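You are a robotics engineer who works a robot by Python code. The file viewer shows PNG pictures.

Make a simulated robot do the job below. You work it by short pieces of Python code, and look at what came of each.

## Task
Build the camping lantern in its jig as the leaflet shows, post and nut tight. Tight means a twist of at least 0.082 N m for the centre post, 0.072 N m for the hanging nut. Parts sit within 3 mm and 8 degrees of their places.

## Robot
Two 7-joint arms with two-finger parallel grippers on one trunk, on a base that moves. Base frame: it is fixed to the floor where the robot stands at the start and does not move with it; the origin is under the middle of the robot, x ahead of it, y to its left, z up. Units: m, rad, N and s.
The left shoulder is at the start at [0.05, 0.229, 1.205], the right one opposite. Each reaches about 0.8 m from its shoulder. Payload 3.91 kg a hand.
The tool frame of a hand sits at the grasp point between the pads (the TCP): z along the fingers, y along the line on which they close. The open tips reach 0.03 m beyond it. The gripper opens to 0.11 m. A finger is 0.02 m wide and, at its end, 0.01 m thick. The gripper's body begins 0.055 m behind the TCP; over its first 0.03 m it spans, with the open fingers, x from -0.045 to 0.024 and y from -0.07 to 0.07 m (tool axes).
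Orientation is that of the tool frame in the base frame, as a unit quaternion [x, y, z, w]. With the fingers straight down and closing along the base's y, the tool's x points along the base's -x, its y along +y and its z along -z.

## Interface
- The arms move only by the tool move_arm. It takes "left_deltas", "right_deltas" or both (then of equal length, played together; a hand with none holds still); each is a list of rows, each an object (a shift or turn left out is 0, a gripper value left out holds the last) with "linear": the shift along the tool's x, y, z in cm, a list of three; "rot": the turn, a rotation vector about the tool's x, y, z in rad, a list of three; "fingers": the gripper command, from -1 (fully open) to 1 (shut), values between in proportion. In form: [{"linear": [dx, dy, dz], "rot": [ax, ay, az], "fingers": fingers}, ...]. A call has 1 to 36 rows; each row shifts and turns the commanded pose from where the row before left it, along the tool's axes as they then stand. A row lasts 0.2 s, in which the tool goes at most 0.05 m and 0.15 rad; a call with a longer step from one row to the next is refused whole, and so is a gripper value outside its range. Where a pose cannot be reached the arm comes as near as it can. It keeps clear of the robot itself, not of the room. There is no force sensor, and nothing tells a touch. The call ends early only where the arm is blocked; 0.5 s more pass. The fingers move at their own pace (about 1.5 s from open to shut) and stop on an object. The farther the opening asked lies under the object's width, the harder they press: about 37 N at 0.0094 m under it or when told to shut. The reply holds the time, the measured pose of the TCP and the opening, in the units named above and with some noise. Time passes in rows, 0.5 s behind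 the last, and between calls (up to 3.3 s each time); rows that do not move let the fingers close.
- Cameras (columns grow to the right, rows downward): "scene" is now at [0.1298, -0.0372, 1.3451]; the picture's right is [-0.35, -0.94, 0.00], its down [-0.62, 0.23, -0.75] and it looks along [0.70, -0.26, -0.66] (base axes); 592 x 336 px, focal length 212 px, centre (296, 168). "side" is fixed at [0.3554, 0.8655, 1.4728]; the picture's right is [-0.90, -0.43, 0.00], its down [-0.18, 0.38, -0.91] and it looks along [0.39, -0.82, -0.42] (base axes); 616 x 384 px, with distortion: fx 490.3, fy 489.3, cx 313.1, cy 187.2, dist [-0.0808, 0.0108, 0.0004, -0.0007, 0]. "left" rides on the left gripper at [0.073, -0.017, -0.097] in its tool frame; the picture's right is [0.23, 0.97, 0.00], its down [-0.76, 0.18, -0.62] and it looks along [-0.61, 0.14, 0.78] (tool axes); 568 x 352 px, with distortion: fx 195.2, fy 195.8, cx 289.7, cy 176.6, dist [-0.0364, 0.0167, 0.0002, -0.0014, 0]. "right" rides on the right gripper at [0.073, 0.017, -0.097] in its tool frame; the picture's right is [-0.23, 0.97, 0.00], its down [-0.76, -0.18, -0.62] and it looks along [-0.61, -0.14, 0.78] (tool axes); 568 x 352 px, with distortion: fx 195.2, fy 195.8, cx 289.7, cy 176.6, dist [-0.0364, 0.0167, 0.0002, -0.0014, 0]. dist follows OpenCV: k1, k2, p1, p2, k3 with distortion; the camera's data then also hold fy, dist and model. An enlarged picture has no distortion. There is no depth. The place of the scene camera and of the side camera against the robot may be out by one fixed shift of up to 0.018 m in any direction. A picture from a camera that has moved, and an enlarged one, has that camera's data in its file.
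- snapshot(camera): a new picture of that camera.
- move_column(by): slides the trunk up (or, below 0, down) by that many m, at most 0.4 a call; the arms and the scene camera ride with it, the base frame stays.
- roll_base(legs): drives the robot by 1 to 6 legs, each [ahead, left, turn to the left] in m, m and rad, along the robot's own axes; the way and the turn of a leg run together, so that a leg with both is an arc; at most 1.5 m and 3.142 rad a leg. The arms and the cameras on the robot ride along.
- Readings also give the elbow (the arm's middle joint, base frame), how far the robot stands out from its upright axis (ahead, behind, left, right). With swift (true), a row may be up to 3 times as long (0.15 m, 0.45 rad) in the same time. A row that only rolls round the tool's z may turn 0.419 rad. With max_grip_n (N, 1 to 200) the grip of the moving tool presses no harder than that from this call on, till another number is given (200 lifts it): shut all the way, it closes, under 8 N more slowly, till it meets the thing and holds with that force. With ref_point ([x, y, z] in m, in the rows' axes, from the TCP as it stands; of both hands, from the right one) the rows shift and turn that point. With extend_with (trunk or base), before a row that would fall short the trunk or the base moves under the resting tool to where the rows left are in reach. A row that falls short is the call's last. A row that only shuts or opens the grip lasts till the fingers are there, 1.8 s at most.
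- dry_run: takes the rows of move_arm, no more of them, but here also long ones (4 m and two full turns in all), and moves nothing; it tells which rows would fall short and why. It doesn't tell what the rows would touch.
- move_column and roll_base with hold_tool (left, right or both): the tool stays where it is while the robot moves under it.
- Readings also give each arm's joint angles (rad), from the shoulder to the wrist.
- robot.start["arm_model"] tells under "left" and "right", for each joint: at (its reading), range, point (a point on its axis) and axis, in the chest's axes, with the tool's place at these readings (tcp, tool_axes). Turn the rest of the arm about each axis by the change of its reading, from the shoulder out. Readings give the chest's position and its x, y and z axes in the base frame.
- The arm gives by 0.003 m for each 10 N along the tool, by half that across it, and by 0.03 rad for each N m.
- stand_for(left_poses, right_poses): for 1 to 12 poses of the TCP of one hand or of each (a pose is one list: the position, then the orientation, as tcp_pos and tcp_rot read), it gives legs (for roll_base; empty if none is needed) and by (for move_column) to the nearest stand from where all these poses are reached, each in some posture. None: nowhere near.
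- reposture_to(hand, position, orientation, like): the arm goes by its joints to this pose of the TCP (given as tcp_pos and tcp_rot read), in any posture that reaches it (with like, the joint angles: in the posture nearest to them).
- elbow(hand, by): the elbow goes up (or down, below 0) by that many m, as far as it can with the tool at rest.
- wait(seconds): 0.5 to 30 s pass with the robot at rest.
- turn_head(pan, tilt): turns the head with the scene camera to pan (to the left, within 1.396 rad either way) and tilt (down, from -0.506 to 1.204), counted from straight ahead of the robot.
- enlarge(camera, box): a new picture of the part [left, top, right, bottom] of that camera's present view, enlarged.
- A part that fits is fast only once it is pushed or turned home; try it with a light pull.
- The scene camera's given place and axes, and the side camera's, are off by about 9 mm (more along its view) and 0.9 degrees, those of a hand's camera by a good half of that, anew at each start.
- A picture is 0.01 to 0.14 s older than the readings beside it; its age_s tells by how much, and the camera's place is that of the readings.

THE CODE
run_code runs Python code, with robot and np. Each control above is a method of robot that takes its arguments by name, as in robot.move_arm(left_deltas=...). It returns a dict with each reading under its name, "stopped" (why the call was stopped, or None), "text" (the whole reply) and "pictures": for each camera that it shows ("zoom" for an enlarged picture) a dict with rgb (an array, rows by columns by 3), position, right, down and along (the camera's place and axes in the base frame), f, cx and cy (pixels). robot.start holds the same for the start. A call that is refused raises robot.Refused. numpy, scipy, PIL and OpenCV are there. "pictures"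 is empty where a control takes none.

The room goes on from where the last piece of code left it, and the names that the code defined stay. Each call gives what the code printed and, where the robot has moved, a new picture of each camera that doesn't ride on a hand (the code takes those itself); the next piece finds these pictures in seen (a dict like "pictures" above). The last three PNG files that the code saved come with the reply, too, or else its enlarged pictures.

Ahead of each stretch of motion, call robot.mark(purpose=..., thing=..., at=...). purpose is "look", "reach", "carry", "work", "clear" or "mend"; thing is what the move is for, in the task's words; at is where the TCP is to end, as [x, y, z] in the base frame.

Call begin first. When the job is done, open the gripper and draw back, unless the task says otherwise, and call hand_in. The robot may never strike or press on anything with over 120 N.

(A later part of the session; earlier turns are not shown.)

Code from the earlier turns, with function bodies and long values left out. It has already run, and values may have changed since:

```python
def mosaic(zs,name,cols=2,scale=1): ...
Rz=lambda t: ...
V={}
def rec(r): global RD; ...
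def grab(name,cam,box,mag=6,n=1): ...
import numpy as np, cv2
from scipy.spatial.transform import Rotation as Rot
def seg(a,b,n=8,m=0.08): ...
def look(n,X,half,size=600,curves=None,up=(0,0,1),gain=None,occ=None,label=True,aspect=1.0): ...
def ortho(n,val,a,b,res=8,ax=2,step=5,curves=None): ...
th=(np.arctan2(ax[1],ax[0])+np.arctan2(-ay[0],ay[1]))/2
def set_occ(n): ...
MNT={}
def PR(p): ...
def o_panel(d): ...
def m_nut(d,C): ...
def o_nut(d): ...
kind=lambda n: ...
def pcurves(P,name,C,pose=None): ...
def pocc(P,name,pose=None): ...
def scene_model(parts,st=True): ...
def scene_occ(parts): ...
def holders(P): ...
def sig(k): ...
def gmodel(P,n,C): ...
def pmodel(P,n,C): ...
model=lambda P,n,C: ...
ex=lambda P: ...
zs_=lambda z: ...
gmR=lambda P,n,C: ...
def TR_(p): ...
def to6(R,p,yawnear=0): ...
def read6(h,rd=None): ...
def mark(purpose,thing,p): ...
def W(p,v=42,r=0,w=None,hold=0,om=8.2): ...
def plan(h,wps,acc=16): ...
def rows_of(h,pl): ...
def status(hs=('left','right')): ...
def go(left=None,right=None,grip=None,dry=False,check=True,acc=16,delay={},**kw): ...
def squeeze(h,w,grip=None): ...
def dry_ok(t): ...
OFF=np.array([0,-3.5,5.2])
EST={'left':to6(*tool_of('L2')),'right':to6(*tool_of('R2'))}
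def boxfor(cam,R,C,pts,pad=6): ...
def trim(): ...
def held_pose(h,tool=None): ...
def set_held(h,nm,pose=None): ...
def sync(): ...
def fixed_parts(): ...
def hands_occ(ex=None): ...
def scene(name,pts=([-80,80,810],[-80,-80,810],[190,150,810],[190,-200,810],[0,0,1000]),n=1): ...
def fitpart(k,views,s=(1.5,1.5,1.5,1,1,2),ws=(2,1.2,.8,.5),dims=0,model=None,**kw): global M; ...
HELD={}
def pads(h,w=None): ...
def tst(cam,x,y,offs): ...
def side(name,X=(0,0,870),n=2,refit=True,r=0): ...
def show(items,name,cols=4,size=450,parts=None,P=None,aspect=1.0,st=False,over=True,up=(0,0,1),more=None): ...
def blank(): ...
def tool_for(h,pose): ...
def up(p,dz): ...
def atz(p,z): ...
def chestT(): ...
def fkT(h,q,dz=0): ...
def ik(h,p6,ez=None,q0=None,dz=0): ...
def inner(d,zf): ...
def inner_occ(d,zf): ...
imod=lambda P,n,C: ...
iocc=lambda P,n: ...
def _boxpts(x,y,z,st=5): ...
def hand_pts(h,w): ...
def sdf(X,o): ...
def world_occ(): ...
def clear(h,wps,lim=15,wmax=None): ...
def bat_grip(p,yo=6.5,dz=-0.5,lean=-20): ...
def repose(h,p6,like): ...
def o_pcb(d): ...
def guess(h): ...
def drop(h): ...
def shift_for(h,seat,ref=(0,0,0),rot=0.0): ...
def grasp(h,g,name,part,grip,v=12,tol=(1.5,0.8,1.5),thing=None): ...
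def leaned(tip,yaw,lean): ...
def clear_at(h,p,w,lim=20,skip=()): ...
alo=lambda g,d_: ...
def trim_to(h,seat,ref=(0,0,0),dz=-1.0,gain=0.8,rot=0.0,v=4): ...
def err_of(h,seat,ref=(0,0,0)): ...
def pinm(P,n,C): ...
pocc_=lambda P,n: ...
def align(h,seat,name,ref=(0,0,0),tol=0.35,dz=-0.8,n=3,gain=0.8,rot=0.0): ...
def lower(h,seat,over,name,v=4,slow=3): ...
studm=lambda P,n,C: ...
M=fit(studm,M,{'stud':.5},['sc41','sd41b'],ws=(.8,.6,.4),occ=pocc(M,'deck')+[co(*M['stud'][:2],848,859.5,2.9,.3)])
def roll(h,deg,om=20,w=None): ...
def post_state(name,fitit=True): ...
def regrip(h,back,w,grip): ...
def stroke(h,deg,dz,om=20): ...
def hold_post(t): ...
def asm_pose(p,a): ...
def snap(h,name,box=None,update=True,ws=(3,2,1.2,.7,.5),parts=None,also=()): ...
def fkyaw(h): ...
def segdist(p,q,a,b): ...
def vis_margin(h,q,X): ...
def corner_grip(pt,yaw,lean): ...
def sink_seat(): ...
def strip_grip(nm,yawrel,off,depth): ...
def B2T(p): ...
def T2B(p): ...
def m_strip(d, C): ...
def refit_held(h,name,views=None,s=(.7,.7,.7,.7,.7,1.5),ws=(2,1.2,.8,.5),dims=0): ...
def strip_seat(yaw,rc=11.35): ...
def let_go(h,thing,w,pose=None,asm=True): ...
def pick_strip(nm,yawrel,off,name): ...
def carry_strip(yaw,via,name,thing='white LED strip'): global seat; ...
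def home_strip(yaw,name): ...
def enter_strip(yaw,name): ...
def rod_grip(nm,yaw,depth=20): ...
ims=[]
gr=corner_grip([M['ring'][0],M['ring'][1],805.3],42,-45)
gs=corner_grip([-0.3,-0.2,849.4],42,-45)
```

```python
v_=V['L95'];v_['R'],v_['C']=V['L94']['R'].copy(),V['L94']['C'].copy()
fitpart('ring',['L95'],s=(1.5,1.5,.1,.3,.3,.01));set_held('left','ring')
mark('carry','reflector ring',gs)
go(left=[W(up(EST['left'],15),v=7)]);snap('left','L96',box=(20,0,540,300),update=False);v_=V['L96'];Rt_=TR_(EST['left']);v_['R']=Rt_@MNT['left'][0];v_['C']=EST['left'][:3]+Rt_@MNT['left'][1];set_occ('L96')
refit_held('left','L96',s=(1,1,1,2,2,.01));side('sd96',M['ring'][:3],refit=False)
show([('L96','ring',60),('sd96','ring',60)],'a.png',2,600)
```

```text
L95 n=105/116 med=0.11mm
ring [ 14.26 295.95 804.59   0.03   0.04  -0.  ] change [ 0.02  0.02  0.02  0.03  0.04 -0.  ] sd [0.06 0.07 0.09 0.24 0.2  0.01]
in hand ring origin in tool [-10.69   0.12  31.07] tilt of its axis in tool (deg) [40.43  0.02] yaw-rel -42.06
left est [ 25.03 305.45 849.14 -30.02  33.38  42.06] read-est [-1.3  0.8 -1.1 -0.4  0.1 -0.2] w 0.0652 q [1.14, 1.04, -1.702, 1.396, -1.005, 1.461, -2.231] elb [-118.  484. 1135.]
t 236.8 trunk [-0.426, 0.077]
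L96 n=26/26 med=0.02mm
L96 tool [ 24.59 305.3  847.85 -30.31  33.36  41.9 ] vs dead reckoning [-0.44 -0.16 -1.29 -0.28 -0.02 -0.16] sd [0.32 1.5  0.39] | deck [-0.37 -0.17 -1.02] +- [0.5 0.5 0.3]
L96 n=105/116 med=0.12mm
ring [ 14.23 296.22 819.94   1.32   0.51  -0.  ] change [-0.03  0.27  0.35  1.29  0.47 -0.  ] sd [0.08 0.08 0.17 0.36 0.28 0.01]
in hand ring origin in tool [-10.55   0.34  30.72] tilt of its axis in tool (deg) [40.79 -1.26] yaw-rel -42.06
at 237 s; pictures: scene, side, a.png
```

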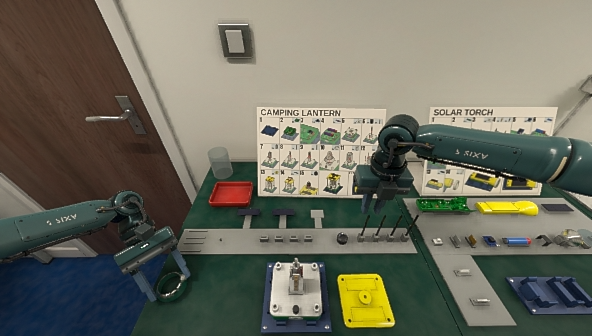

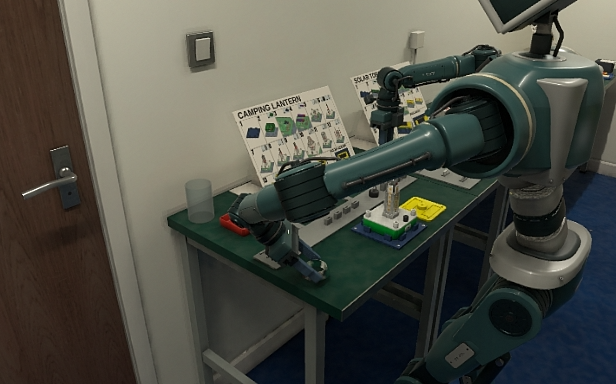

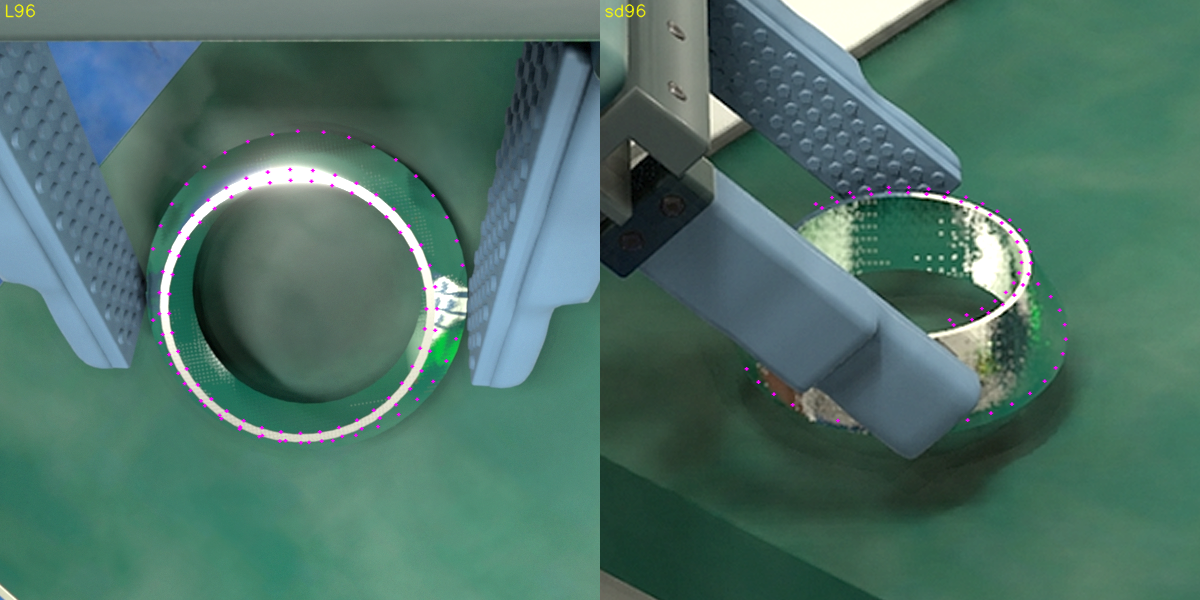

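```python
HELD['left']=('ring',TR_(V['L94']['tool']).T@PR([0,0,0,0.3,0.1,0]),np.array([-10.65,0.18,30.95]));sync()
seat=np.r_[M['deck'][:2],848.6,0,0,0];tg=tool_for('left',seat);e=EST['left'].copy()
wps=[W(np.r_[e[0]-4,e[1]-70,tg[2]+150,tg[3:]],r=90,v=34),W(up(tg,160),r=22,v=34),W(up(tg,100),v=16)]
b=clear('left',wps,15)
if min([v[0] for v in b.values()]+[99])>5:
    go(left=wps);snap('left','L97',box=(20,0,540,300));side('sd97',(0,0,930))
    old=HELD['left'];refit_held('left','L97',['L97','sd97'],s=(.5,.5,.5,1,1,.01),ws=(1.2,.8,.5));err_of('left',seat)
    show([('L97','ring',60),('sd97','ring',60)],'a.png',2,700)
```

```text
left 17 rows; clearances (mm,row): {}
left est [ 10.35   9.4  978.01 -30.28  33.32  41.94] read-est [-0.9  1.8  0.4 -0.4  0.2 -0.1] w 0.0652 q [1.347, 0.564, -1.625, 1.752, -1.004, 1.204, -1.403] elb [ -14.  372. 1152.]
t 240.8 trunk [-0.426, 0.077]
L97 n=420/451 med=0.09mm
L97 tool [ 10.63  10.37 978.03 -30.55  33.68  41.85] vs dead reckoning [ 0.29  0.97  0.02 -0.27  0.35 -0.09] sd [0.13 0.07 0.1 ] | deck [-0.19 -0.07 -0.97] +- [0.14 0.09 0.12]
sd97 n=580/595 med=0.12mm
sd97 [ 0.03  0.06 -0.03  0.09  0.07 -0.06]
L97 n=113/116 med=0.13mm  sd97 n=56/58 med=0.12mm
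ring [ -0.32   0.76 948.92  -0.16   0.22  -0.08] change [-0.07  0.11  0.19  0.16 -0.09 -0.  ] sd [0.06 0.06 0.09 0.21 0.2  0.01]
in hand ring origin in tool [-10.53   0.3   30.8 ] tilt of its axis in tool (deg) [40.65 -0.28] yaw-rel -41.93
part - seat [  0.05   0.93 100.32  -0.16   0.22  -0.08]
at 241 s; pictures: scene, side, a.png
```

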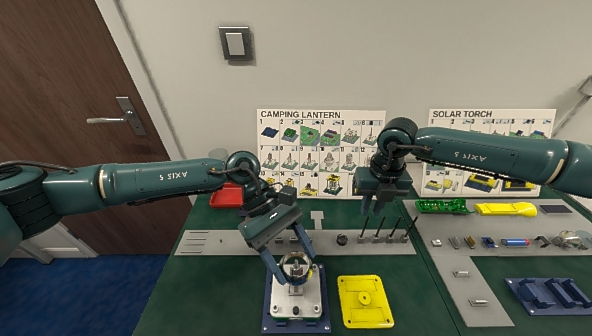

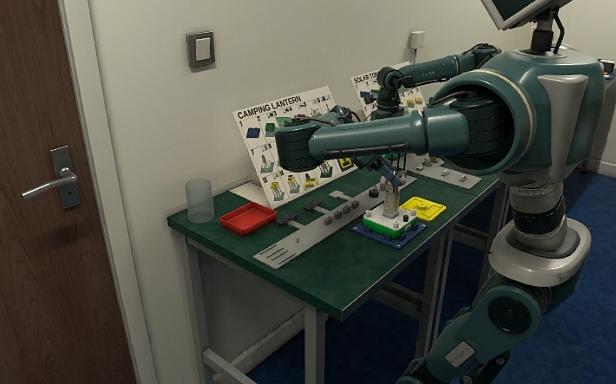

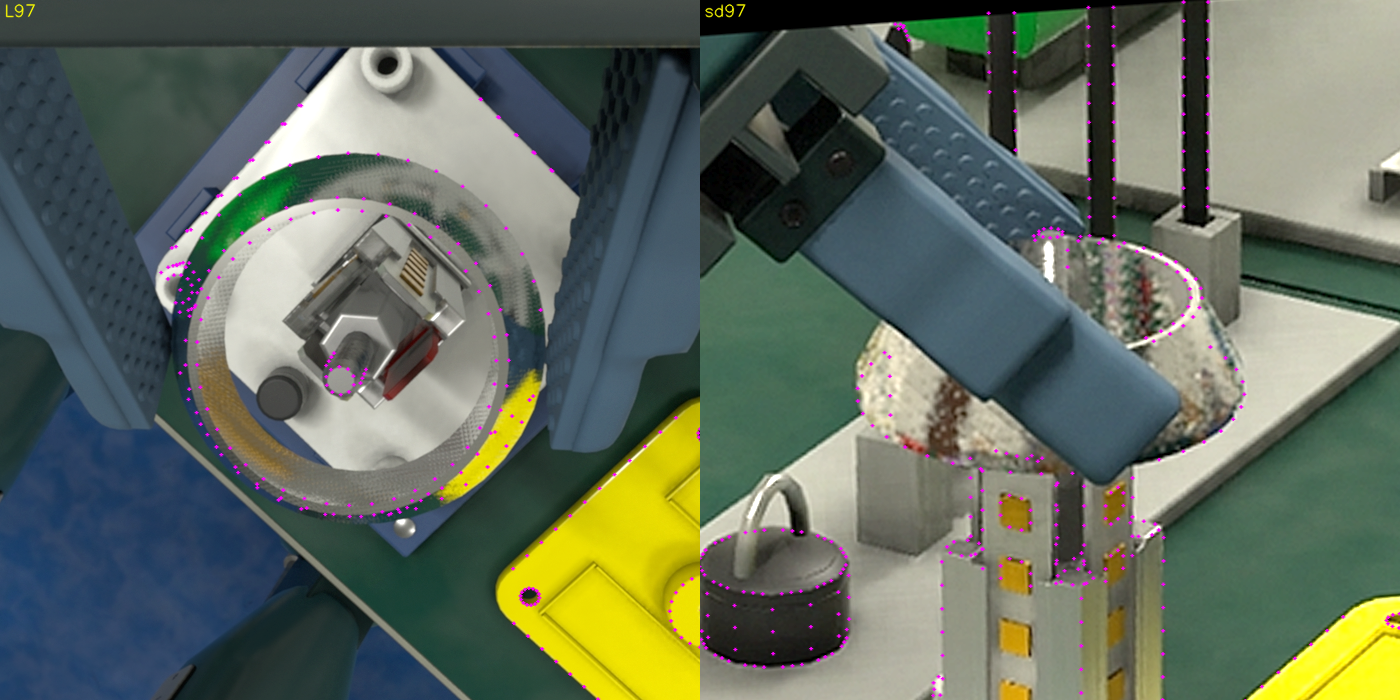

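```python
seat=np.r_[M['deck'][:2],848.6,0,0,0]
t=trim_to('left',seat,(0,0,0),dz=-88,gain=0.8)
go(left=[W(t,v=15)]);snap('left','L98',box=(20,0,540,300));side('sd98',(0,0,880))
seat=np.r_[M['deck'][:2],848.6,0,0,0]
refit_held('left','L98',['L98','sd98'],s=(.5,.5,.5,1,1,.01),ws=(1.2,.8,.5));err_of('left',seat)
show([('L98','ring',50),('sd98','ring',60)],'a.png',2,700)
```

```text
left est [ 10.74   9.71 890.03 -30.55  33.68  41.85] read-est [ 1.1  1.   0.4 -0.1 -0.2  0. ] w 0.0652 q [1.189, 0.511, -1.679, 1.609, -1.094, 1.14, -1.543] elb [ -18.  359. 1111.]
t 242.7 trunk [-0.425, 0.078]
L98 n=544/562 med=0.10mm
L98 tool [ 11.04  10.04 889.86 -30.55  33.66  41.85] vs dead reckoning [ 0.3   0.33 -0.18 -0.   -0.02 -0.  ] sd [0.08 0.05 0.07] | deck [-0.16 -0.16 -1.06] +- [0.1  0.07 0.06]
sd98 n=658/659 med=0.13mm
sd98 [ 0.1   0.04 -0.06  0.01 -0.02  0.11]
L98 n=71/76 med=0.13mm  sd98 n=45/46 med=0.15mm
ring [  0.1    0.58 860.76   0.17   0.44  -0.07] change [0.   0.15 0.01 0.33 0.25 0.  ] sd [0.08 0.07 0.13 0.28 0.27 0.01]
in hand ring origin in tool [-10.6    0.42  30.72] tilt of its axis in tool (deg) [40.68 -0.69] yaw-rel -41.92
part - seat [ 0.27  0.75 12.16  0.17  0.44 -0.07]
at 243 s; pictures: scene, side, a.png
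```

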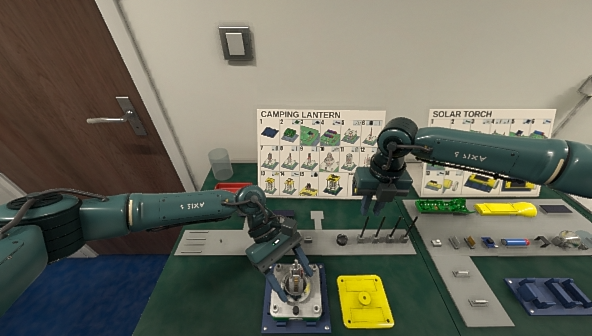

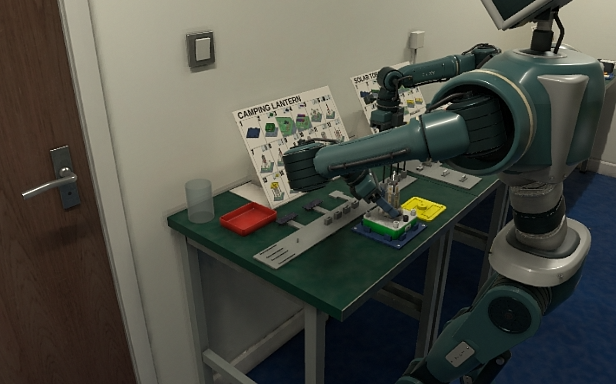

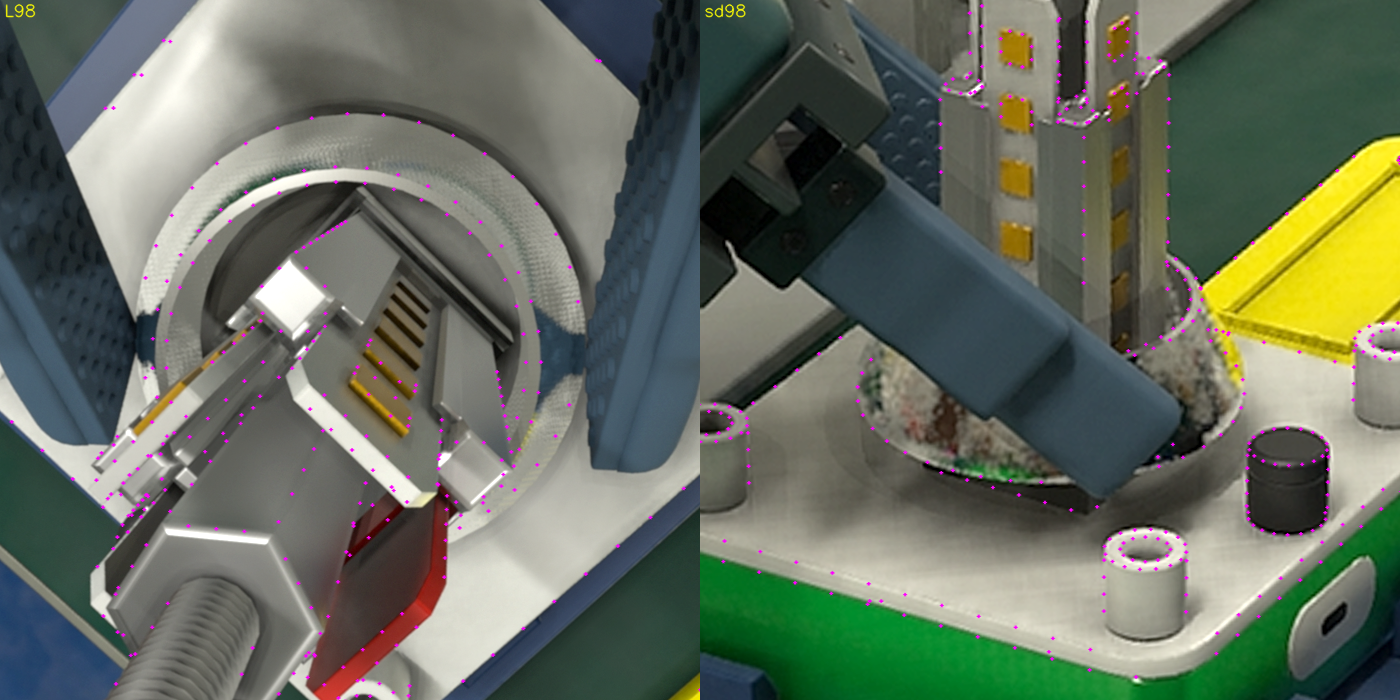

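```python
t=trim_to('left',seat,(0,0,0),dz=-2,gain=0.8);tz=shift_for('left',seat)[2]
go(left=[W(t,v=3,r=0.5),W(atz(t,tz-0.4),v=3.5)]);snap('left','L99',box=(20,0,540,300));side('sd99',(0,0,880))
refit_held('left','L99',['L99','sd99'],s=(.5,.5,.5,1,1,.01),ws=(1.2,.8,.5));err_of('left',seat);print(RD['left_width'])
show([('L99','ring',50),('sd99','ring',60)],'a.png',2,700)
```

```text
left est [ 10.83   9.45 877.3  -30.55  33.66  41.85] read-est [-0.1 -0.4  1.3 -0.1 -0.1  0. ] w 0.0652 q [1.168, 0.499, -1.684, 1.581, -1.103, 1.131, -1.564] elb [ -19.  351. 1106.]
t 243.9 trunk [-0.432, 0.071]
L99 n=515/537 med=0.09mm
L99 tool [ 11.43   9.15 877.87 -30.58  33.68  41.87] vs dead reckoning [ 0.6  -0.29  0.56 -0.03  0.02  0.03] sd [0.08 0.05 0.06] | deck [-0.17 -0.19 -1.  ] +- [0.1  0.07 0.05]
sd99 n=624/627 med=0.12mm
sd99 [ 0.14  0.05 -0.01 -0.01 -0.03  0.11]
L99 n=65/71 med=0.12mm  sd99 n=41/46 med=0.23mm
ring [  0.41  -0.23 848.78   0.64   0.45  -0.05] change [-0.07  0.09  0.01  0.49 -0.03  0.  ] sd [0.09 0.08 0.16 0.31 0.31 0.01]
in hand ring origin in tool [-10.6    0.53  30.71] tilt of its axis in tool (deg) [40.92 -1.03] yaw-rel -41.92
part - seat [ 0.58 -0.07  0.18  0.64  0.45 -0.05]
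0.0652
at 244 s; pictures: scene, side, a.png
```

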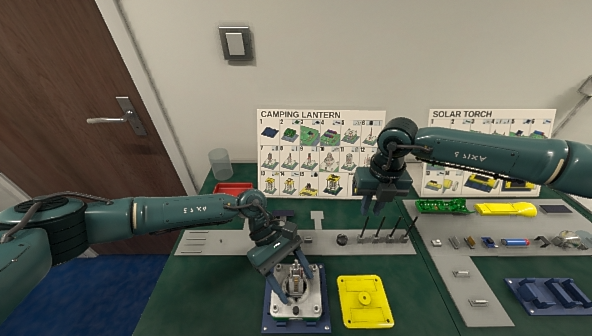

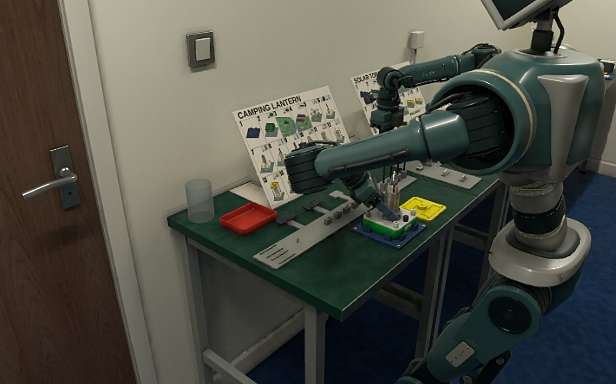

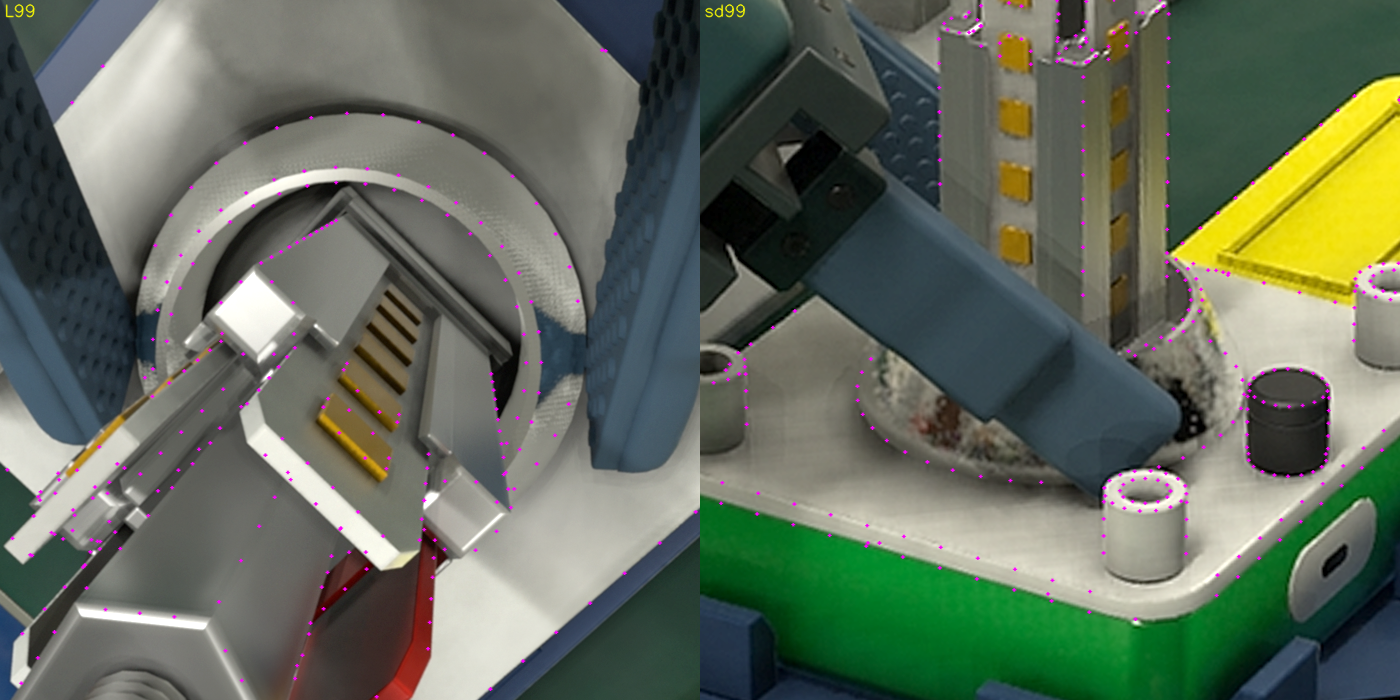

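```python
RINGP=np.r_[M['ring'][:2],848.6,0,0,0]
def leanTCP(p,yaw,lean):
    g_=leaned([0,0,0],yaw,lean);g_[:3]=p;return g_
print(chestT(),fkT('left',RD['left_joint angles'])[2].round(0),RD['trunk travel left (down, up)'])
for lean in(-45,-55,-65,-75):
    for yaw in(170,185):
        g=leanTCP([440.3,285.5,884],yaw,lean)
        print(lean,yaw,[ik('left',g,None,q0=[1.2,0.2,-1.0,0.8,-0.5,0.5,0.5],dz=dz) for dz in(0,-80)],clear_at('left',g,96,30))
```

```text
[-329.8828   -2.4637 1218.1571] [[-279.  162. 1218.]
 [-279.  226. 1218.]
 [-203.  270. 1186.]
 [ -20.  356. 1106.]
 [  33.  281. 1071.]
 [ 111.  101. 1013.]
 [  82.   75.  974.]] [-0.432, 0.071]
-45 170 [(array([ 1.23,  0.2 , -1.51,  0.13, -1.25,  0.47, -0.49]), array([  12.,  266., 1117.]), 10.7), (array([ 1.4 ,  0.35, -1.73,  0.43, -1.32,  0.56, -0.17]), array([  15.,  313., 1085.]), 0.0)] {'globe': 11.8, 'wall': 21.8}
-45 185 [(array([ 1.25,  0.15, -1.74,  0.13, -1.53,  0.43,  0.17]), array([  14.,  250., 1117.]), 7.0), (array([ 1.47,  0.33, -1.96,  0.53, -1.62,  0.54,  0.52]), array([  19.,  307., 1100.]), 0.0)] {'globe': 11.8, 'wall': 26.5}
-55 170 [(array([ 1.18,  0.21, -1.48,  0.13, -0.93,  0.32, -0.82]), array([   7.,  269., 1104.]), 2.9), (array([ 1.39,  0.47, -1.78,  0.66, -1.48,  0.3 ,  0.05]), array([   2.,  347., 1082.]), 0.0)] {'globe': 11.6, 'wall': 19.8}
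-55 185 [(array([ 1.25,  0.22, -1.96,  0.31, -1.87,  0.22,  0.73]), array([  10.,  275., 1114.]), 0.0), (array([ 1.32,  0.44, -1.59,  0.73, -2.33,  0.51,  0.86]), array([   2.,  340., 1067.]), 0.0)] {'globe': 11.6, 'wall': 24.4}
-65 170 [(array([ 1.11,  0.21, -1.06,  0.13, -0.66,  0.25, -1.48]), array([   0.,  271., 1089.]), 0.3), (array([ 1.18,  0.51, -1.34,  0.74, -2.03,  0.21,  0.22]), array([ -18.,  361., 1036.]), 0.0)] {'globe': 11.8, 'wall': 18.7}
-65 185 [(array([ 1.27,  0.23, -2.31,  0.42,  0.03, -0.21, -0.85]), array([   9.,  282., 1116.]), 0.0), (array([ 1.15,  0.47, -1.27,  0.81, -2.86,  0.47,  1.08]), array([ -15.,  347., 1026.]), 0.0)] {'globe': 11.8, 'wall': 23.3}
-75 170 [(array([ 1.04,  0.2 , -0.89,  0.13, -0.08,  0.31, -2.22]), array([  -7.,  272., 1075.]), 3.5), (array([ 1.24,  0.52, -1.66,  0.74, -1.12, -0.13, -0.44]), array([ -16.,  363., 1045.]), 0.0)] {'globe': 11.8, 'redtray': 25.8, 'wall': 18.5}
-75 185 [(array([ 1.08,  0.23, -1.57,  0.31, -0.92, -0.28, -0.63]), array([  -8.,  276., 1074.]), 0.0), (array([ 1.38,  0.45, -2.02,  0.82, -0.2 , -0.47, -0.95]), array([   2.,  342., 1074.]), 0.0)] {'globe': 11.8, 'redtray': 27.5, 'wall': 23.2}
at 244 s; pictures: none, as the robot has not moved
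```

```python
for dz in(-50,-100,-150):
    for lean,yaw in((-45,180),(-50,180),(-50,190),(-55,185)):
        g=leanTCP([440.3,285.5,886],yaw,lean)
        print(dz,lean,yaw,ik('left',g,1120+dz*0.7,q0=[1.4,0.35,-1.73,0.5,-1.4,0.55,0.1],dz=dz),ik('left',up(g,60)-[40,0,0,0,0,0],1120+dz*0.7,q0=[1.4,0.35,-1.73,0.5,-1.4,0.55,0.1],dz=dz))
    for yaw in(60,90,110):
        print('  place',dz,yaw,[ik('left',leanTCP([0,0,z],yaw,-50),1130+dz*0.7,dz=dz) for z in(930,1075)])
    print('  right',dz,[ik('right',np.array([x,y,z,0,0,-181.]),1180+dz*0.7,q0=[1.5,.3,-1.6,1.9,-1.6,1.5,1.6],dz=dz) for x,y,z in((-43,-43,1000),(0,0,1030),(140,-311,940))])
g=leanTCP([440.3,285.5,886],185,-50)
print(robot.stand_for(left_poses=[[*map(float,T2B((g[:3]-OFF)/1000)),*map(float,Rot.from_matrix(Rz(th)@TR_(g)).as_quat())]])['text'])
```

```text
-50 -45 180 (array([ 1.28,  0.29, -1.34,  0.4 , -1.94,  0.59,  0.18]), array([  12.,  296., 1085.]), 0.0) (array([ 1.23,  0.57, -1.18,  1.  , -2.26,  0.86,  0.5 ]), array([ -20.,  378., 1085.]), 0.0)
-50 -50 180 (array([ 1.28,  0.37, -1.51,  0.55, -1.98,  0.47,  0.4 ]), array([   6.,  319., 1085.]), 0.0) (array([ 1.23,  0.62, -1.25,  1.07, -2.33,  0.76,  0.62]), array([ -27.,  389., 1085.]), 0.0)
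-50 -50 190 (array([ 1.29,  0.33, -1.52,  0.54, -2.26,  0.57,  0.78]), array([  10.,  306., 1085.]), 0.0) (array([ 1.24,  0.57, -1.27,  1.07, -2.5 ,  0.88,  0.88]), array([ -20.,  377., 1085.]), 0.0)
-50 -55 185 (array([ 1.29,  0.4 , -1.62,  0.64, -2.32,  0.44,  0.88]), array([   4.,  326., 1085.]), 0.0) (array([ 1.23,  0.63, -1.33,  1.12, -2.54,  0.74,  0.91]), array([ -29.,  392., 1085.]), 0.0)
  place -50 60 [(array([ 1.28,  0.68, -1.61,  1.92, -1.08,  0.93, -1.14]), array([ -34.,  404., 1095.]), 0.0), (array([ 1.25,  0.62, -1.1 ,  1.99, -1.09,  1.3 , -0.78]), array([ -26.,  391., 1095.]), 0.0)]
  place -50 90 [(array([ 1.25,  0.81, -1.65,  2.2 , -1.73,  0.59, -0.26]), array([ -62.,  437., 1095.]), 0.0), (array([ 1.22,  0.75, -1.08,  2.28, -1.51,  1.05, -0.12]), array([ -50.,  424., 1095.]), 0.0)]
  place -50 110 [(array([ 1.26,  0.8 , -1.74,  2.35, -2.47,  0.67,  0.63]), array([ -60.,  434., 1095.]), 0.0), (array([ 1.23,  0.73, -1.1 ,  2.44, -1.92,  1.12,  0.45]), array([ -47.,  420., 1095.]), 0.0)]
  right -50 [(array([ 1.48,  0.4 , -1.41,  2.23, -1.56,  1.72,  1.84]), array([  11., -335., 1145.]), 0.0), (array([ 1.48,  0.25, -1.31,  1.98, -1.56,  1.82,  1.74]), array([  23., -290., 1145.]), 0.0), (array([ 1.44,  1.02, -1.51,  1.71, -1.65,  1.53,  0.71]), array([-104., -486., 1145.]), 0.0)]
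-100 -45 180 (array([ 1.32,  0.38, -1.26,  0.59, -2.08,  0.72,  0.28]), array([   9.,  322., 1050.]), 0.0) (array([ 1.28,  0.58, -1.11,  1.04, -2.26,  0.97,  0.47]), array([ -18.,  381., 1050.]), 0.0)
-100 -50 180 (array([ 1.32,  0.45, -1.39,  0.7 , -2.11,  0.61,  0.44]), array([   2.,  341., 1050.]), 0.0) (array([ 1.28,  0.63, -1.18,  1.11, -2.3 ,  0.87,  0.57]), array([ -26.,  393., 1050.]), 0.0)
-100 -50 190 (array([ 1.32,  0.4 , -1.4 ,  0.7 , -2.33,  0.71,  0.76]), array([   7.,  328., 1050.]), 0.0) (array([ 1.29,  0.59, -1.2 ,  1.11, -2.47,  0.98,  0.81]), array([ -18.,  381., 1050.]), 0.0)
-100 -55 185 (array([ 1.32,  0.47, -1.49,  0.78, -2.35,  0.57,  0.81]), array([  -1.,  347., 1050.]), 0.0) (array([ 1.28,  0.65, -1.26,  1.18, -2.48,  0.84,  0.82]), array([ -28.,  397., 1050.]), 0.0)
  place -100 60 [(array([ 1.33,  0.69, -1.51,  1.97, -1.05,  1.01, -1.04]), array([ -33.,  407., 1060.]), 0.0), (array([ 1.31,  0.57, -1.  ,  1.96, -1.04,  1.38, -0.69]), array([ -15.,  379., 1060.]), 0.0)]
  place -100 90 [(array([ 1.31,  0.83, -1.54,  2.26, -1.65,  0.7 , -0.22]), array([ -61.,  440., 1060.]), 0.0), (array([ 1.29,  0.69, -0.96,  2.24, -1.42,  1.17, -0.06]), array([ -36.,  411., 1060.]), 0.0)]
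  place -100 110 [(array([ 1.31,  0.82, -1.59,  2.41, -2.27,  0.77,  0.57]), array([ -58.,  437., 1060.]), 0.0), (array([ 1.29,  0.67, -0.95,  2.4 , -1.77,  1.25,  0.46]), array([ -30.,  404., 1060.]), 0.0)]
  right -100 [(array([ 1.52,  0.37, -1.26,  2.2 , -1.43,  1.83,  1.86]), array([  14., -327., 1110.]), 0.0), (array([ 1.52,  0.21, -1.18,  1.94, -1.48,  1.94,  1.75]), array([  26., -279., 1110.]), 0.0), (array([ 1.51,  1.02, -1.46,  1.72, -1.59,  1.64,  0.71]), array([-103., -486., 1110.]), 0.0)]
-150 -45 180 (array([ 1.36,  0.41, -1.17,  0.67, -2.14,  0.85,  0.29]), array([   9.,  332., 1015.]), 0.0) (array([ 1.34,  0.57, -1.03,  1.05, -2.26,  1.09,  0.42]), array([ -13.,  378., 1015.]), 0.0)
-150 -50 180 (array([ 1.36,  0.48, -1.3 ,  0.78, -2.15,  0.74,  0.43]), array([   1.,  350., 1015.]), 0.0) (array([ 1.33,  0.63, -1.11,  1.13, -2.28,  0.98,  0.52]), array([ -21.,  392., 1015.]), 0.0)
-150 -50 190 (array([ 1.37,  0.43, -1.3 ,  0.78, -2.35,  0.83,  0.71]), array([   6.,  338., 1015.]), 0.0) (array([ 1.34,  0.58, -1.12,  1.13, -2.44,  1.08,  0.74]), array([ -14.,  380., 1015.]), 0.0)
-150 -55 185 (array([ 1.37,  0.51, -1.39,  0.87, -2.34,  0.69,  0.74]), array([  -2.,  358., 1015.]), 0.0) (array([ 1.33,  0.65, -1.19,  1.2 , -2.43,  0.94,  0.74]), array([ -25.,  398., 1015.]), 0.0)
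  place -150 60 [(array([ 1.39,  0.69, -1.41,  1.99, -1.01,  1.09, -0.95]), array([ -30.,  407., 1025.]), 0.0), (array([ 1.37,  0.5 , -0.89,  1.9 , -1.  ,  1.48, -0.6 ]), array([  -2.,  361., 1025.]), 0.0)]
  place -150 90 [(array([ 1.36,  0.83, -1.41,  2.28, -1.54,  0.8 , -0.17]), array([ -57.,  440., 1025.]), 0.0), (array([ 1.35,  0.61, -0.84,  2.18, -1.35,  1.29,  0.  ]), array([ -19.,  392., 1025.]), 0.0)]
  place -150 110 [(array([ 1.37,  0.81, -1.44,  2.44, -2.07,  0.88,  0.53]), array([ -54.,  436., 1025.]), 0.0), (array([ 1.36,  0.57, -0.8 ,  2.33, -1.66,  1.39,  0.48]), array([ -13.,  381., 1025.]), 0.0)]
  right -150 [(array([ 1.56,  0.32, -1.12,  2.14, -1.32,  1.95,  1.88]), array([  18., -314., 1075.]), 0.0), (array([ 1.61,  0.18, -1.11,  1.87, -1.38,  2.01,  1.76]), array([  26., -270., 1090.]), 0.0), (array([ 1.59,  1.01, -1.4 ,  1.7 , -1.54,  1.75,  0.71]), array([-100., -484., 1075.]), 0.0)]
legs: [[0.0, 0.0, -0.524]]
by: -0.1
at 244 s; pictures: scene, side
```

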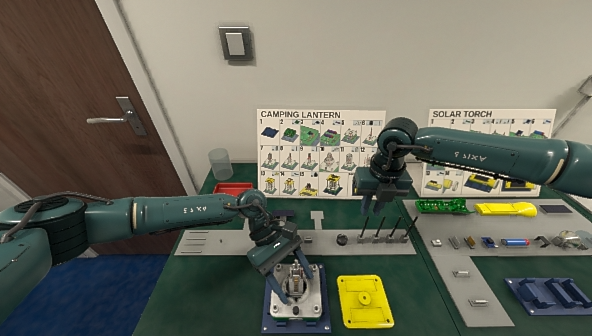

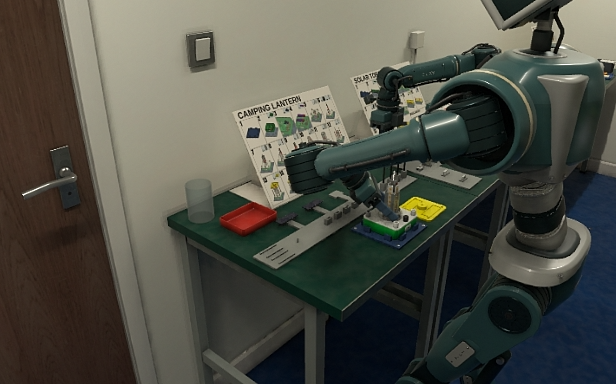

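```python
print({k:v for k,v in RD.items() if k not in('pictures','text') and 'left_' not in k and 'right_' not in k})
v_=grab('sdleg','side',(330,150,616,384),n=1);s_=V['sd2'];v_.update(R=s_['R'],C=s_['C'])
print(s_['C'])
cs=[seg((-102,-340,804.6),(-102,340,804.6),40,0),seg((-102,-340,730),(-102,340,730),40,0),seg((-330,0,300),(-330,0,1200),37,0),seg((-102,0,300),(-102,0,800),21,0)]
a_=look('sdleg',[-220,0,640],360,900,curves=cs)['rgb']
b_=ortho('sdleg',0,(250,1050),(-550,150),res=1.12,ax=1,step=50)
mosaic([a_,b_],'a.png',2)
```

```text
{'stopped': None, 'time': 243.9, "left joints allow a turn about the tool's z of": [1.396, -5.236], 'trunk travel left (down, up)': [-0.432, 0.071], 'robot x, y, heading': [0.3269, -0.1652, -0.271], 'stands out': [0.576, 0.295, 0.423, 0.484], 'chest position': [0.3311, -0.1631, 1.2115], 'chest axes': [[0.9637, -0.2669, 0.0], [0.2669, 0.9637, 0.0], [0.0, 0.0, 1.0]], 'head pan, tilt': [0.0, 0.681]}
[-573.5097 1008.0463 1479.0397]
at 244 s; pictures: a.png
```

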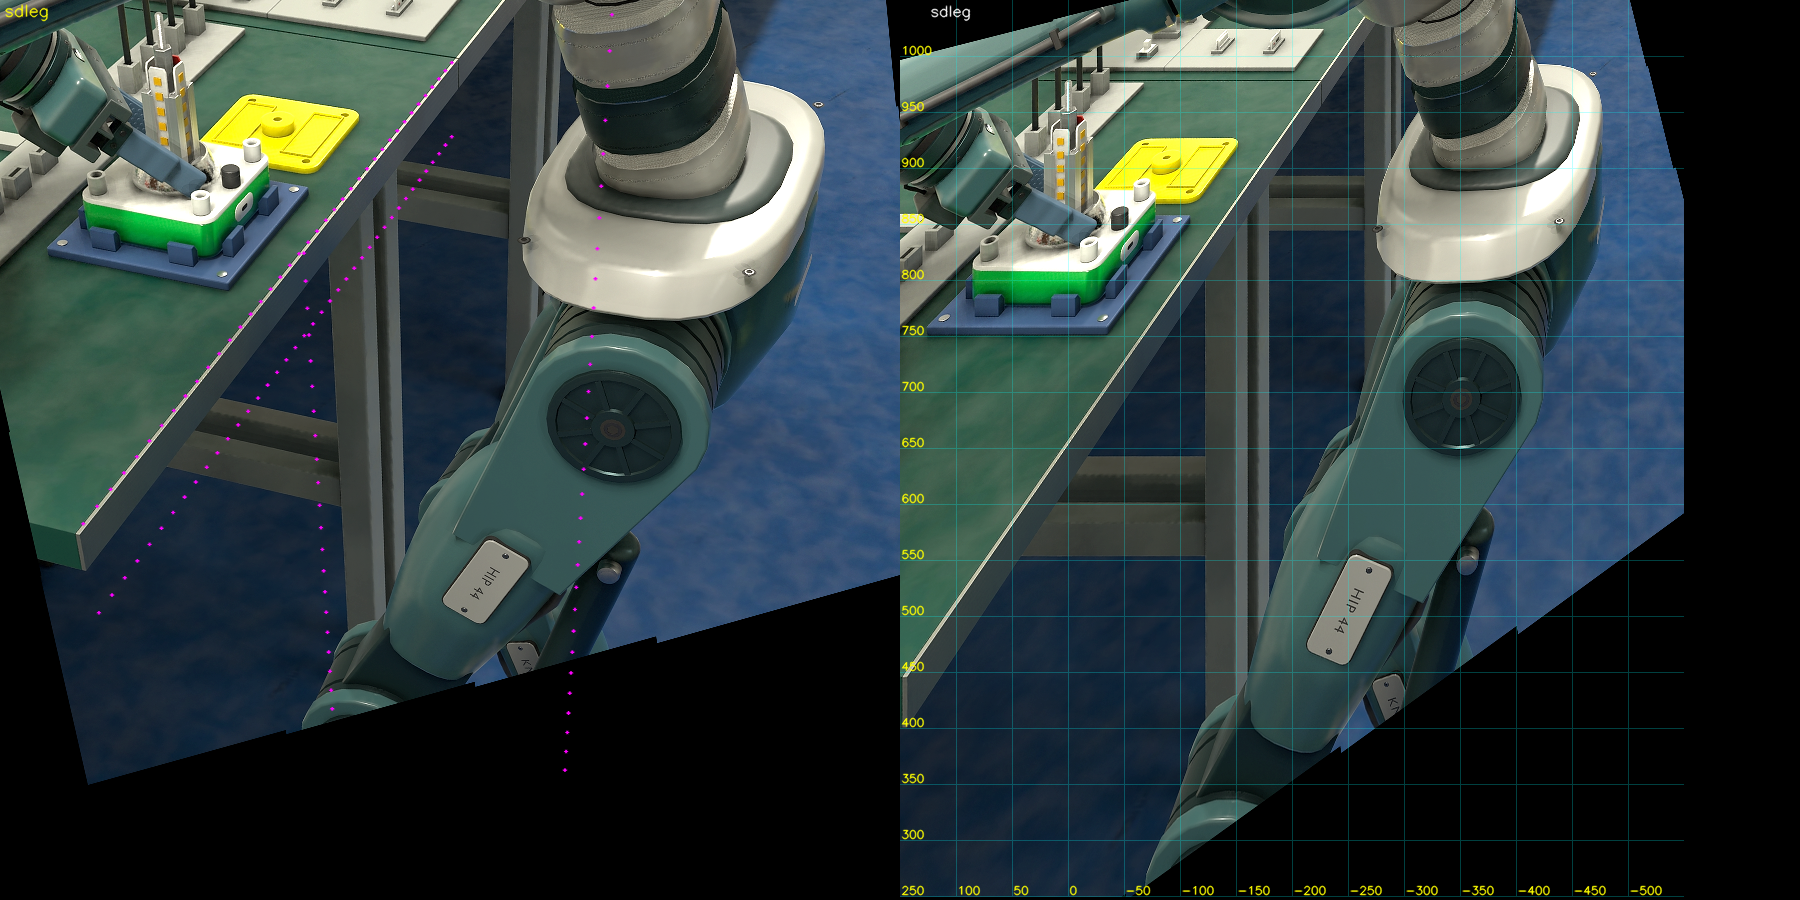

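```python
e=let_go('left','reflector ring',74,RINGP)
gg=leanTCP([440.3,285.5,884],180,-50)
p1=e.copy();p1[:3]+=TR_(e)@[0,0,-45]+[0,0,25]
p2=leanTCP([130,130,1010],80,-38);p3=leanTCP([260,240,1030],145,-44);p4=gg.copy();p4[:3]+=TR_(gg)@[0,0,-95]+[0,0,70]
wps=[W(p1,v=20,r=20),W(p2,r=60,w=80),W(p3,r=60,w=100),W(p4,w=100)]
b=clear('left',wps,20);print(p4)
go(left=wps,dry=True)
```

```text
left est [ 11.43   9.15 877.87 -30.58  33.68  41.87] read-est [-1.9  0.4  1.2 -0.1 -0.2  0. ] w 0.0743 q [1.168, 0.499, -1.684, 1.585, -1.105, 1.129, -1.562] elb [ -20.  355. 1104.]
t 244.4 trunk [-0.432, 0.071]
left 26 rows; clearances (mm,row): {'deck': (6.3, 1), 'bat1': (18.1, 1), 'bat2': (17.7, 1), 'sink': (16.7, 1), 'ring': (7.9, 1)}
[ 367.5258  285.5    1015.0648   -0.      -50.      180.    ]
DRY 26 rows: every row is in reach
at 244 s; pictures: scene, side
```

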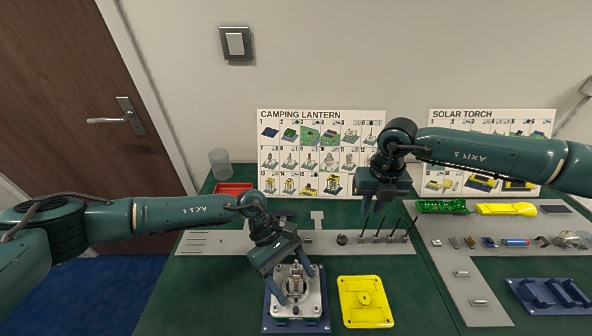

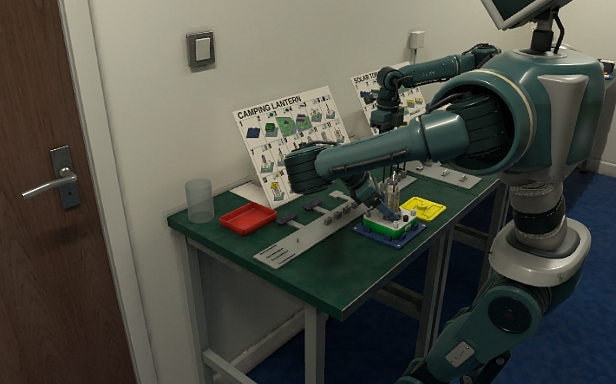

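```python
mark('reach','clear globe',gg)
if go(left=wps):
    print(clear_at('left',up(EST['left'],-70),100,40))
    z0=RD['trunk travel left (down, up)'][1]
    r_=rec(robot.move_column(by=-0.07,hold_tool='right'));print(r_['text'][:300])
    EST['left'][2]-=(RD['trunk travel left (down, up)'][1]-z0)*1000;status()
    snap('left','L100',box=(20,0,540,300));side('sd100',M['globe'][:3]+[0,0,50],refit=False)
    show([('L100','globe',80),('sd100','globe',80)],'a.png',2,700)
```

```text
left est [ 367.53  285.5  1015.06   -0.    -50.    180.  ] read-est [-3.1  1.2  0.   0.1 -0.4  0.2] w 0.1004 q [1.491, 0.77, -1.689, 1.319, -2.262, 0.712, 0.932] elb [ -44.  424. 1191.]
t 250.1 trunk [-0.425, 0.078]
{'globe': 38.6}
time: 251.8
left_tcp_pos: [1.0777, -0.0666, 0.9409]
left_tcp_rot: [0.897, -0.117, 0.422, 0.055]
left_width: 0.1004
left_joint angles: [1.524, 0.768, -1.73, 1.323, -2.244, 0.703, 0.942]
left_elbow: [0.7225, 0.1744, 1.1212]
right_tcp_pos: [0.7393, -0.4648, 0.9643]
right_tcp_rot: [0.99, -0.14, -0.006, 
left est [367.53 285.5  945.06  -0.   -50.   180.  ] read-est [-2.6  1.2  1.   0.3 -0.4  0.3] w 0.1004 q [1.524, 0.768, -1.73, 1.323, -2.244, 0.703, 0.942] elb [ -41.  426. 1126.]
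right est [ 143.14 -187.05  968.05    1.38    0.88 -181.03] read-est [-0.4  0.8  1.4 -0.1 -0.   0.1] w 0.0199 q [1.642, 0.735, -1.607, 1.714, -1.491, 1.567, 0.99] elb [ -39. -426. 1158.]
t 251.8 trunk [-0.355, 0.148]
L100 n=113/140 med=0.03mm
L100 tool [365.72 285.69 947.03  -0.13 -50.43 180.13] vs dead reckoning [-1.81  0.19  1.97 -0.13 -0.43  0.13] sd [0.07 0.07 0.2 ] | deck [-0.17 -0.19 -1.  ] +- [0.5 0.5 0.3]
at 252 s; pictures: scene, side, a.png
```

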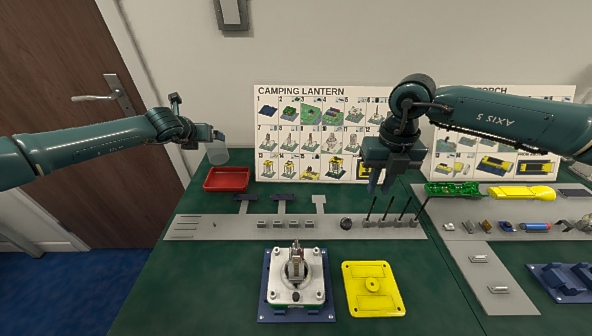

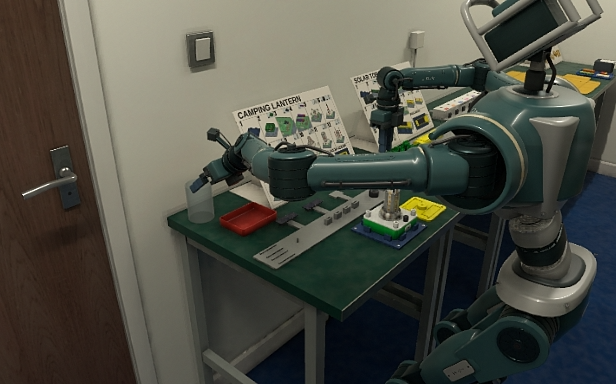

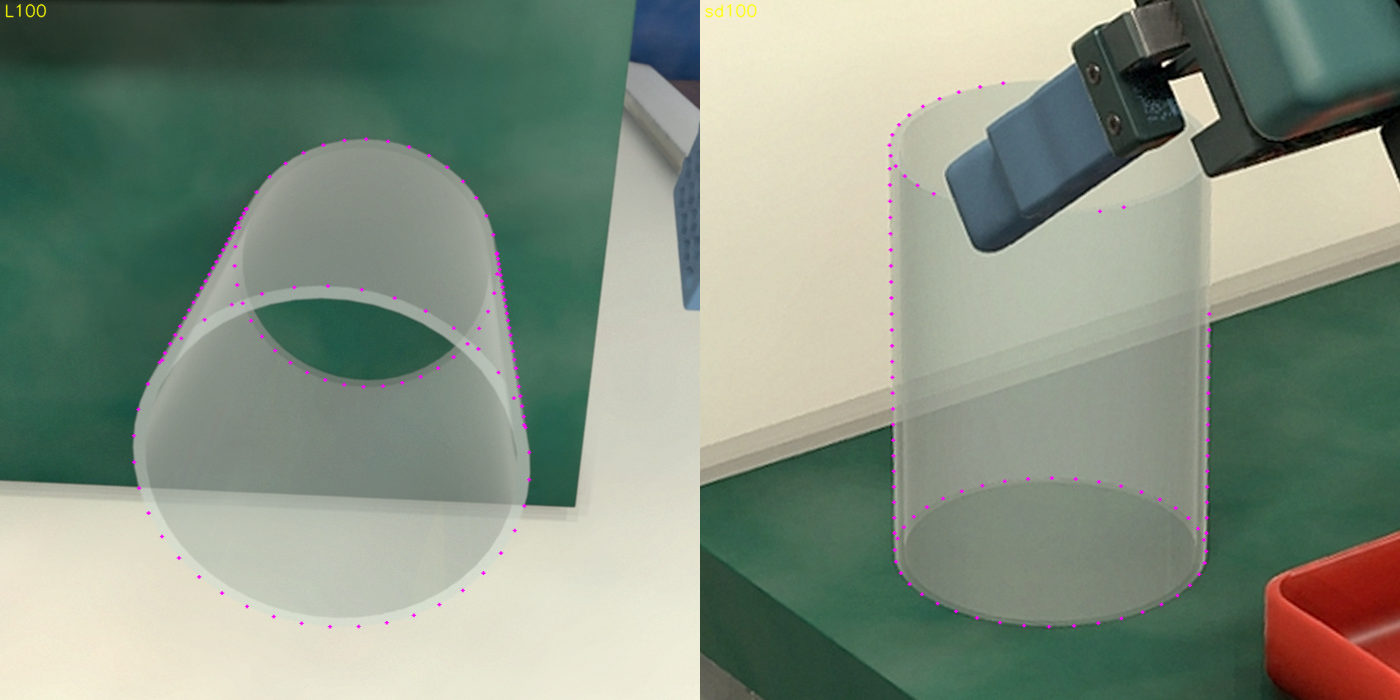

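```python
wps=[W(gg+np.r_[TR_(gg)@[0,0,-12],0,0,0],v=25,r=3),W(gg,v=8)];b=clear('left',wps,20)
if go(left=wps):
    snap('left','L101',box=(20,0,540,300));err=TR_(gg).T@(EST['left'][:3]-gg[:3]);print('err tool axes',err.round(2))
    if abs(err[1])<2 and np.abs(err).max()<4:
        squeeze('left',0,grip=15);snap('left','L102',box=(20,0,540,300),update=False)
        v_=V['L102'];v_['R'],v_['C']=V['L101']['R'].copy(),V['L101']['C'].copy()
        fitpart('globe',['L102'],s=(1.5,1.5,.1,.3,.3,.01));set_held('left','globe')
        show([('L101','globe',70),('L102','globe',70)],'a.png',2,600)
```

```text
left 6 rows; clearances (mm,row): {'globe': (11.8, 6)}
left est [440.3 285.5 884.   -0.  -50.  180. ] read-est [-1.8  1.2 -1.8  0.3  0.3 -0. ] w 0.1004 q [1.374, 0.419, -1.682, 0.637, -1.908, 0.489, 0.489] elb [   7.  334. 1080.]
t 253.4 trunk [-0.355, 0.148]
<string>:34: RuntimeWarning: invalid value encountered in sqrt
L101 n=37/66 med=0.15mm
L101 tool [441.33 285.95 884.48   0.44 -49.84 179.89] vs dead reckoning [ 1.03  0.45  0.48  0.44  0.16 -0.11] sd [0.11 0.09 0.21] | deck [-0.17 -0.19 -1.  ] +- [0.5 0.5 0.3]
  NOTE differs from the readings by [ 2.01 -0.51  1.73  0.16 -0.12 -0.1 ]
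err tool axes [ 1.03 -0.45  0.48]
left width 0.0717 t 255.4
L102 n=37/66 med=0.14mm
L102 tool [441.25 286.36 884.55   0.28 -49.87 179.82] vs dead reckoning [-0.08  0.41  0.06 -0.16 -0.03 -0.07] sd [0.11 0.1  0.22] | deck [-0.17 -0.19 -1.  ] +- [0.5 0.5 0.3]
  NOTE differs from the readings by [ 2.02  0.29  1.73  0.12 -0.15 -0.08]
L102 n=38/60 med=0.14mm
globe [439.96 285.74 804.56   0.14   0.19   0.  ] change [-0.3   0.27 -0.    0.14  0.19  0.  ] sd [0.11 0.15 0.09 0.11 0.1  0.01]
in hand globe origin in tool [-61.97   0.87  50.49] tilt of its axis in tool (deg) [43.91 -0.33] yaw-rel -179.89
at 255 s; pictures: scene, side, a.png
```

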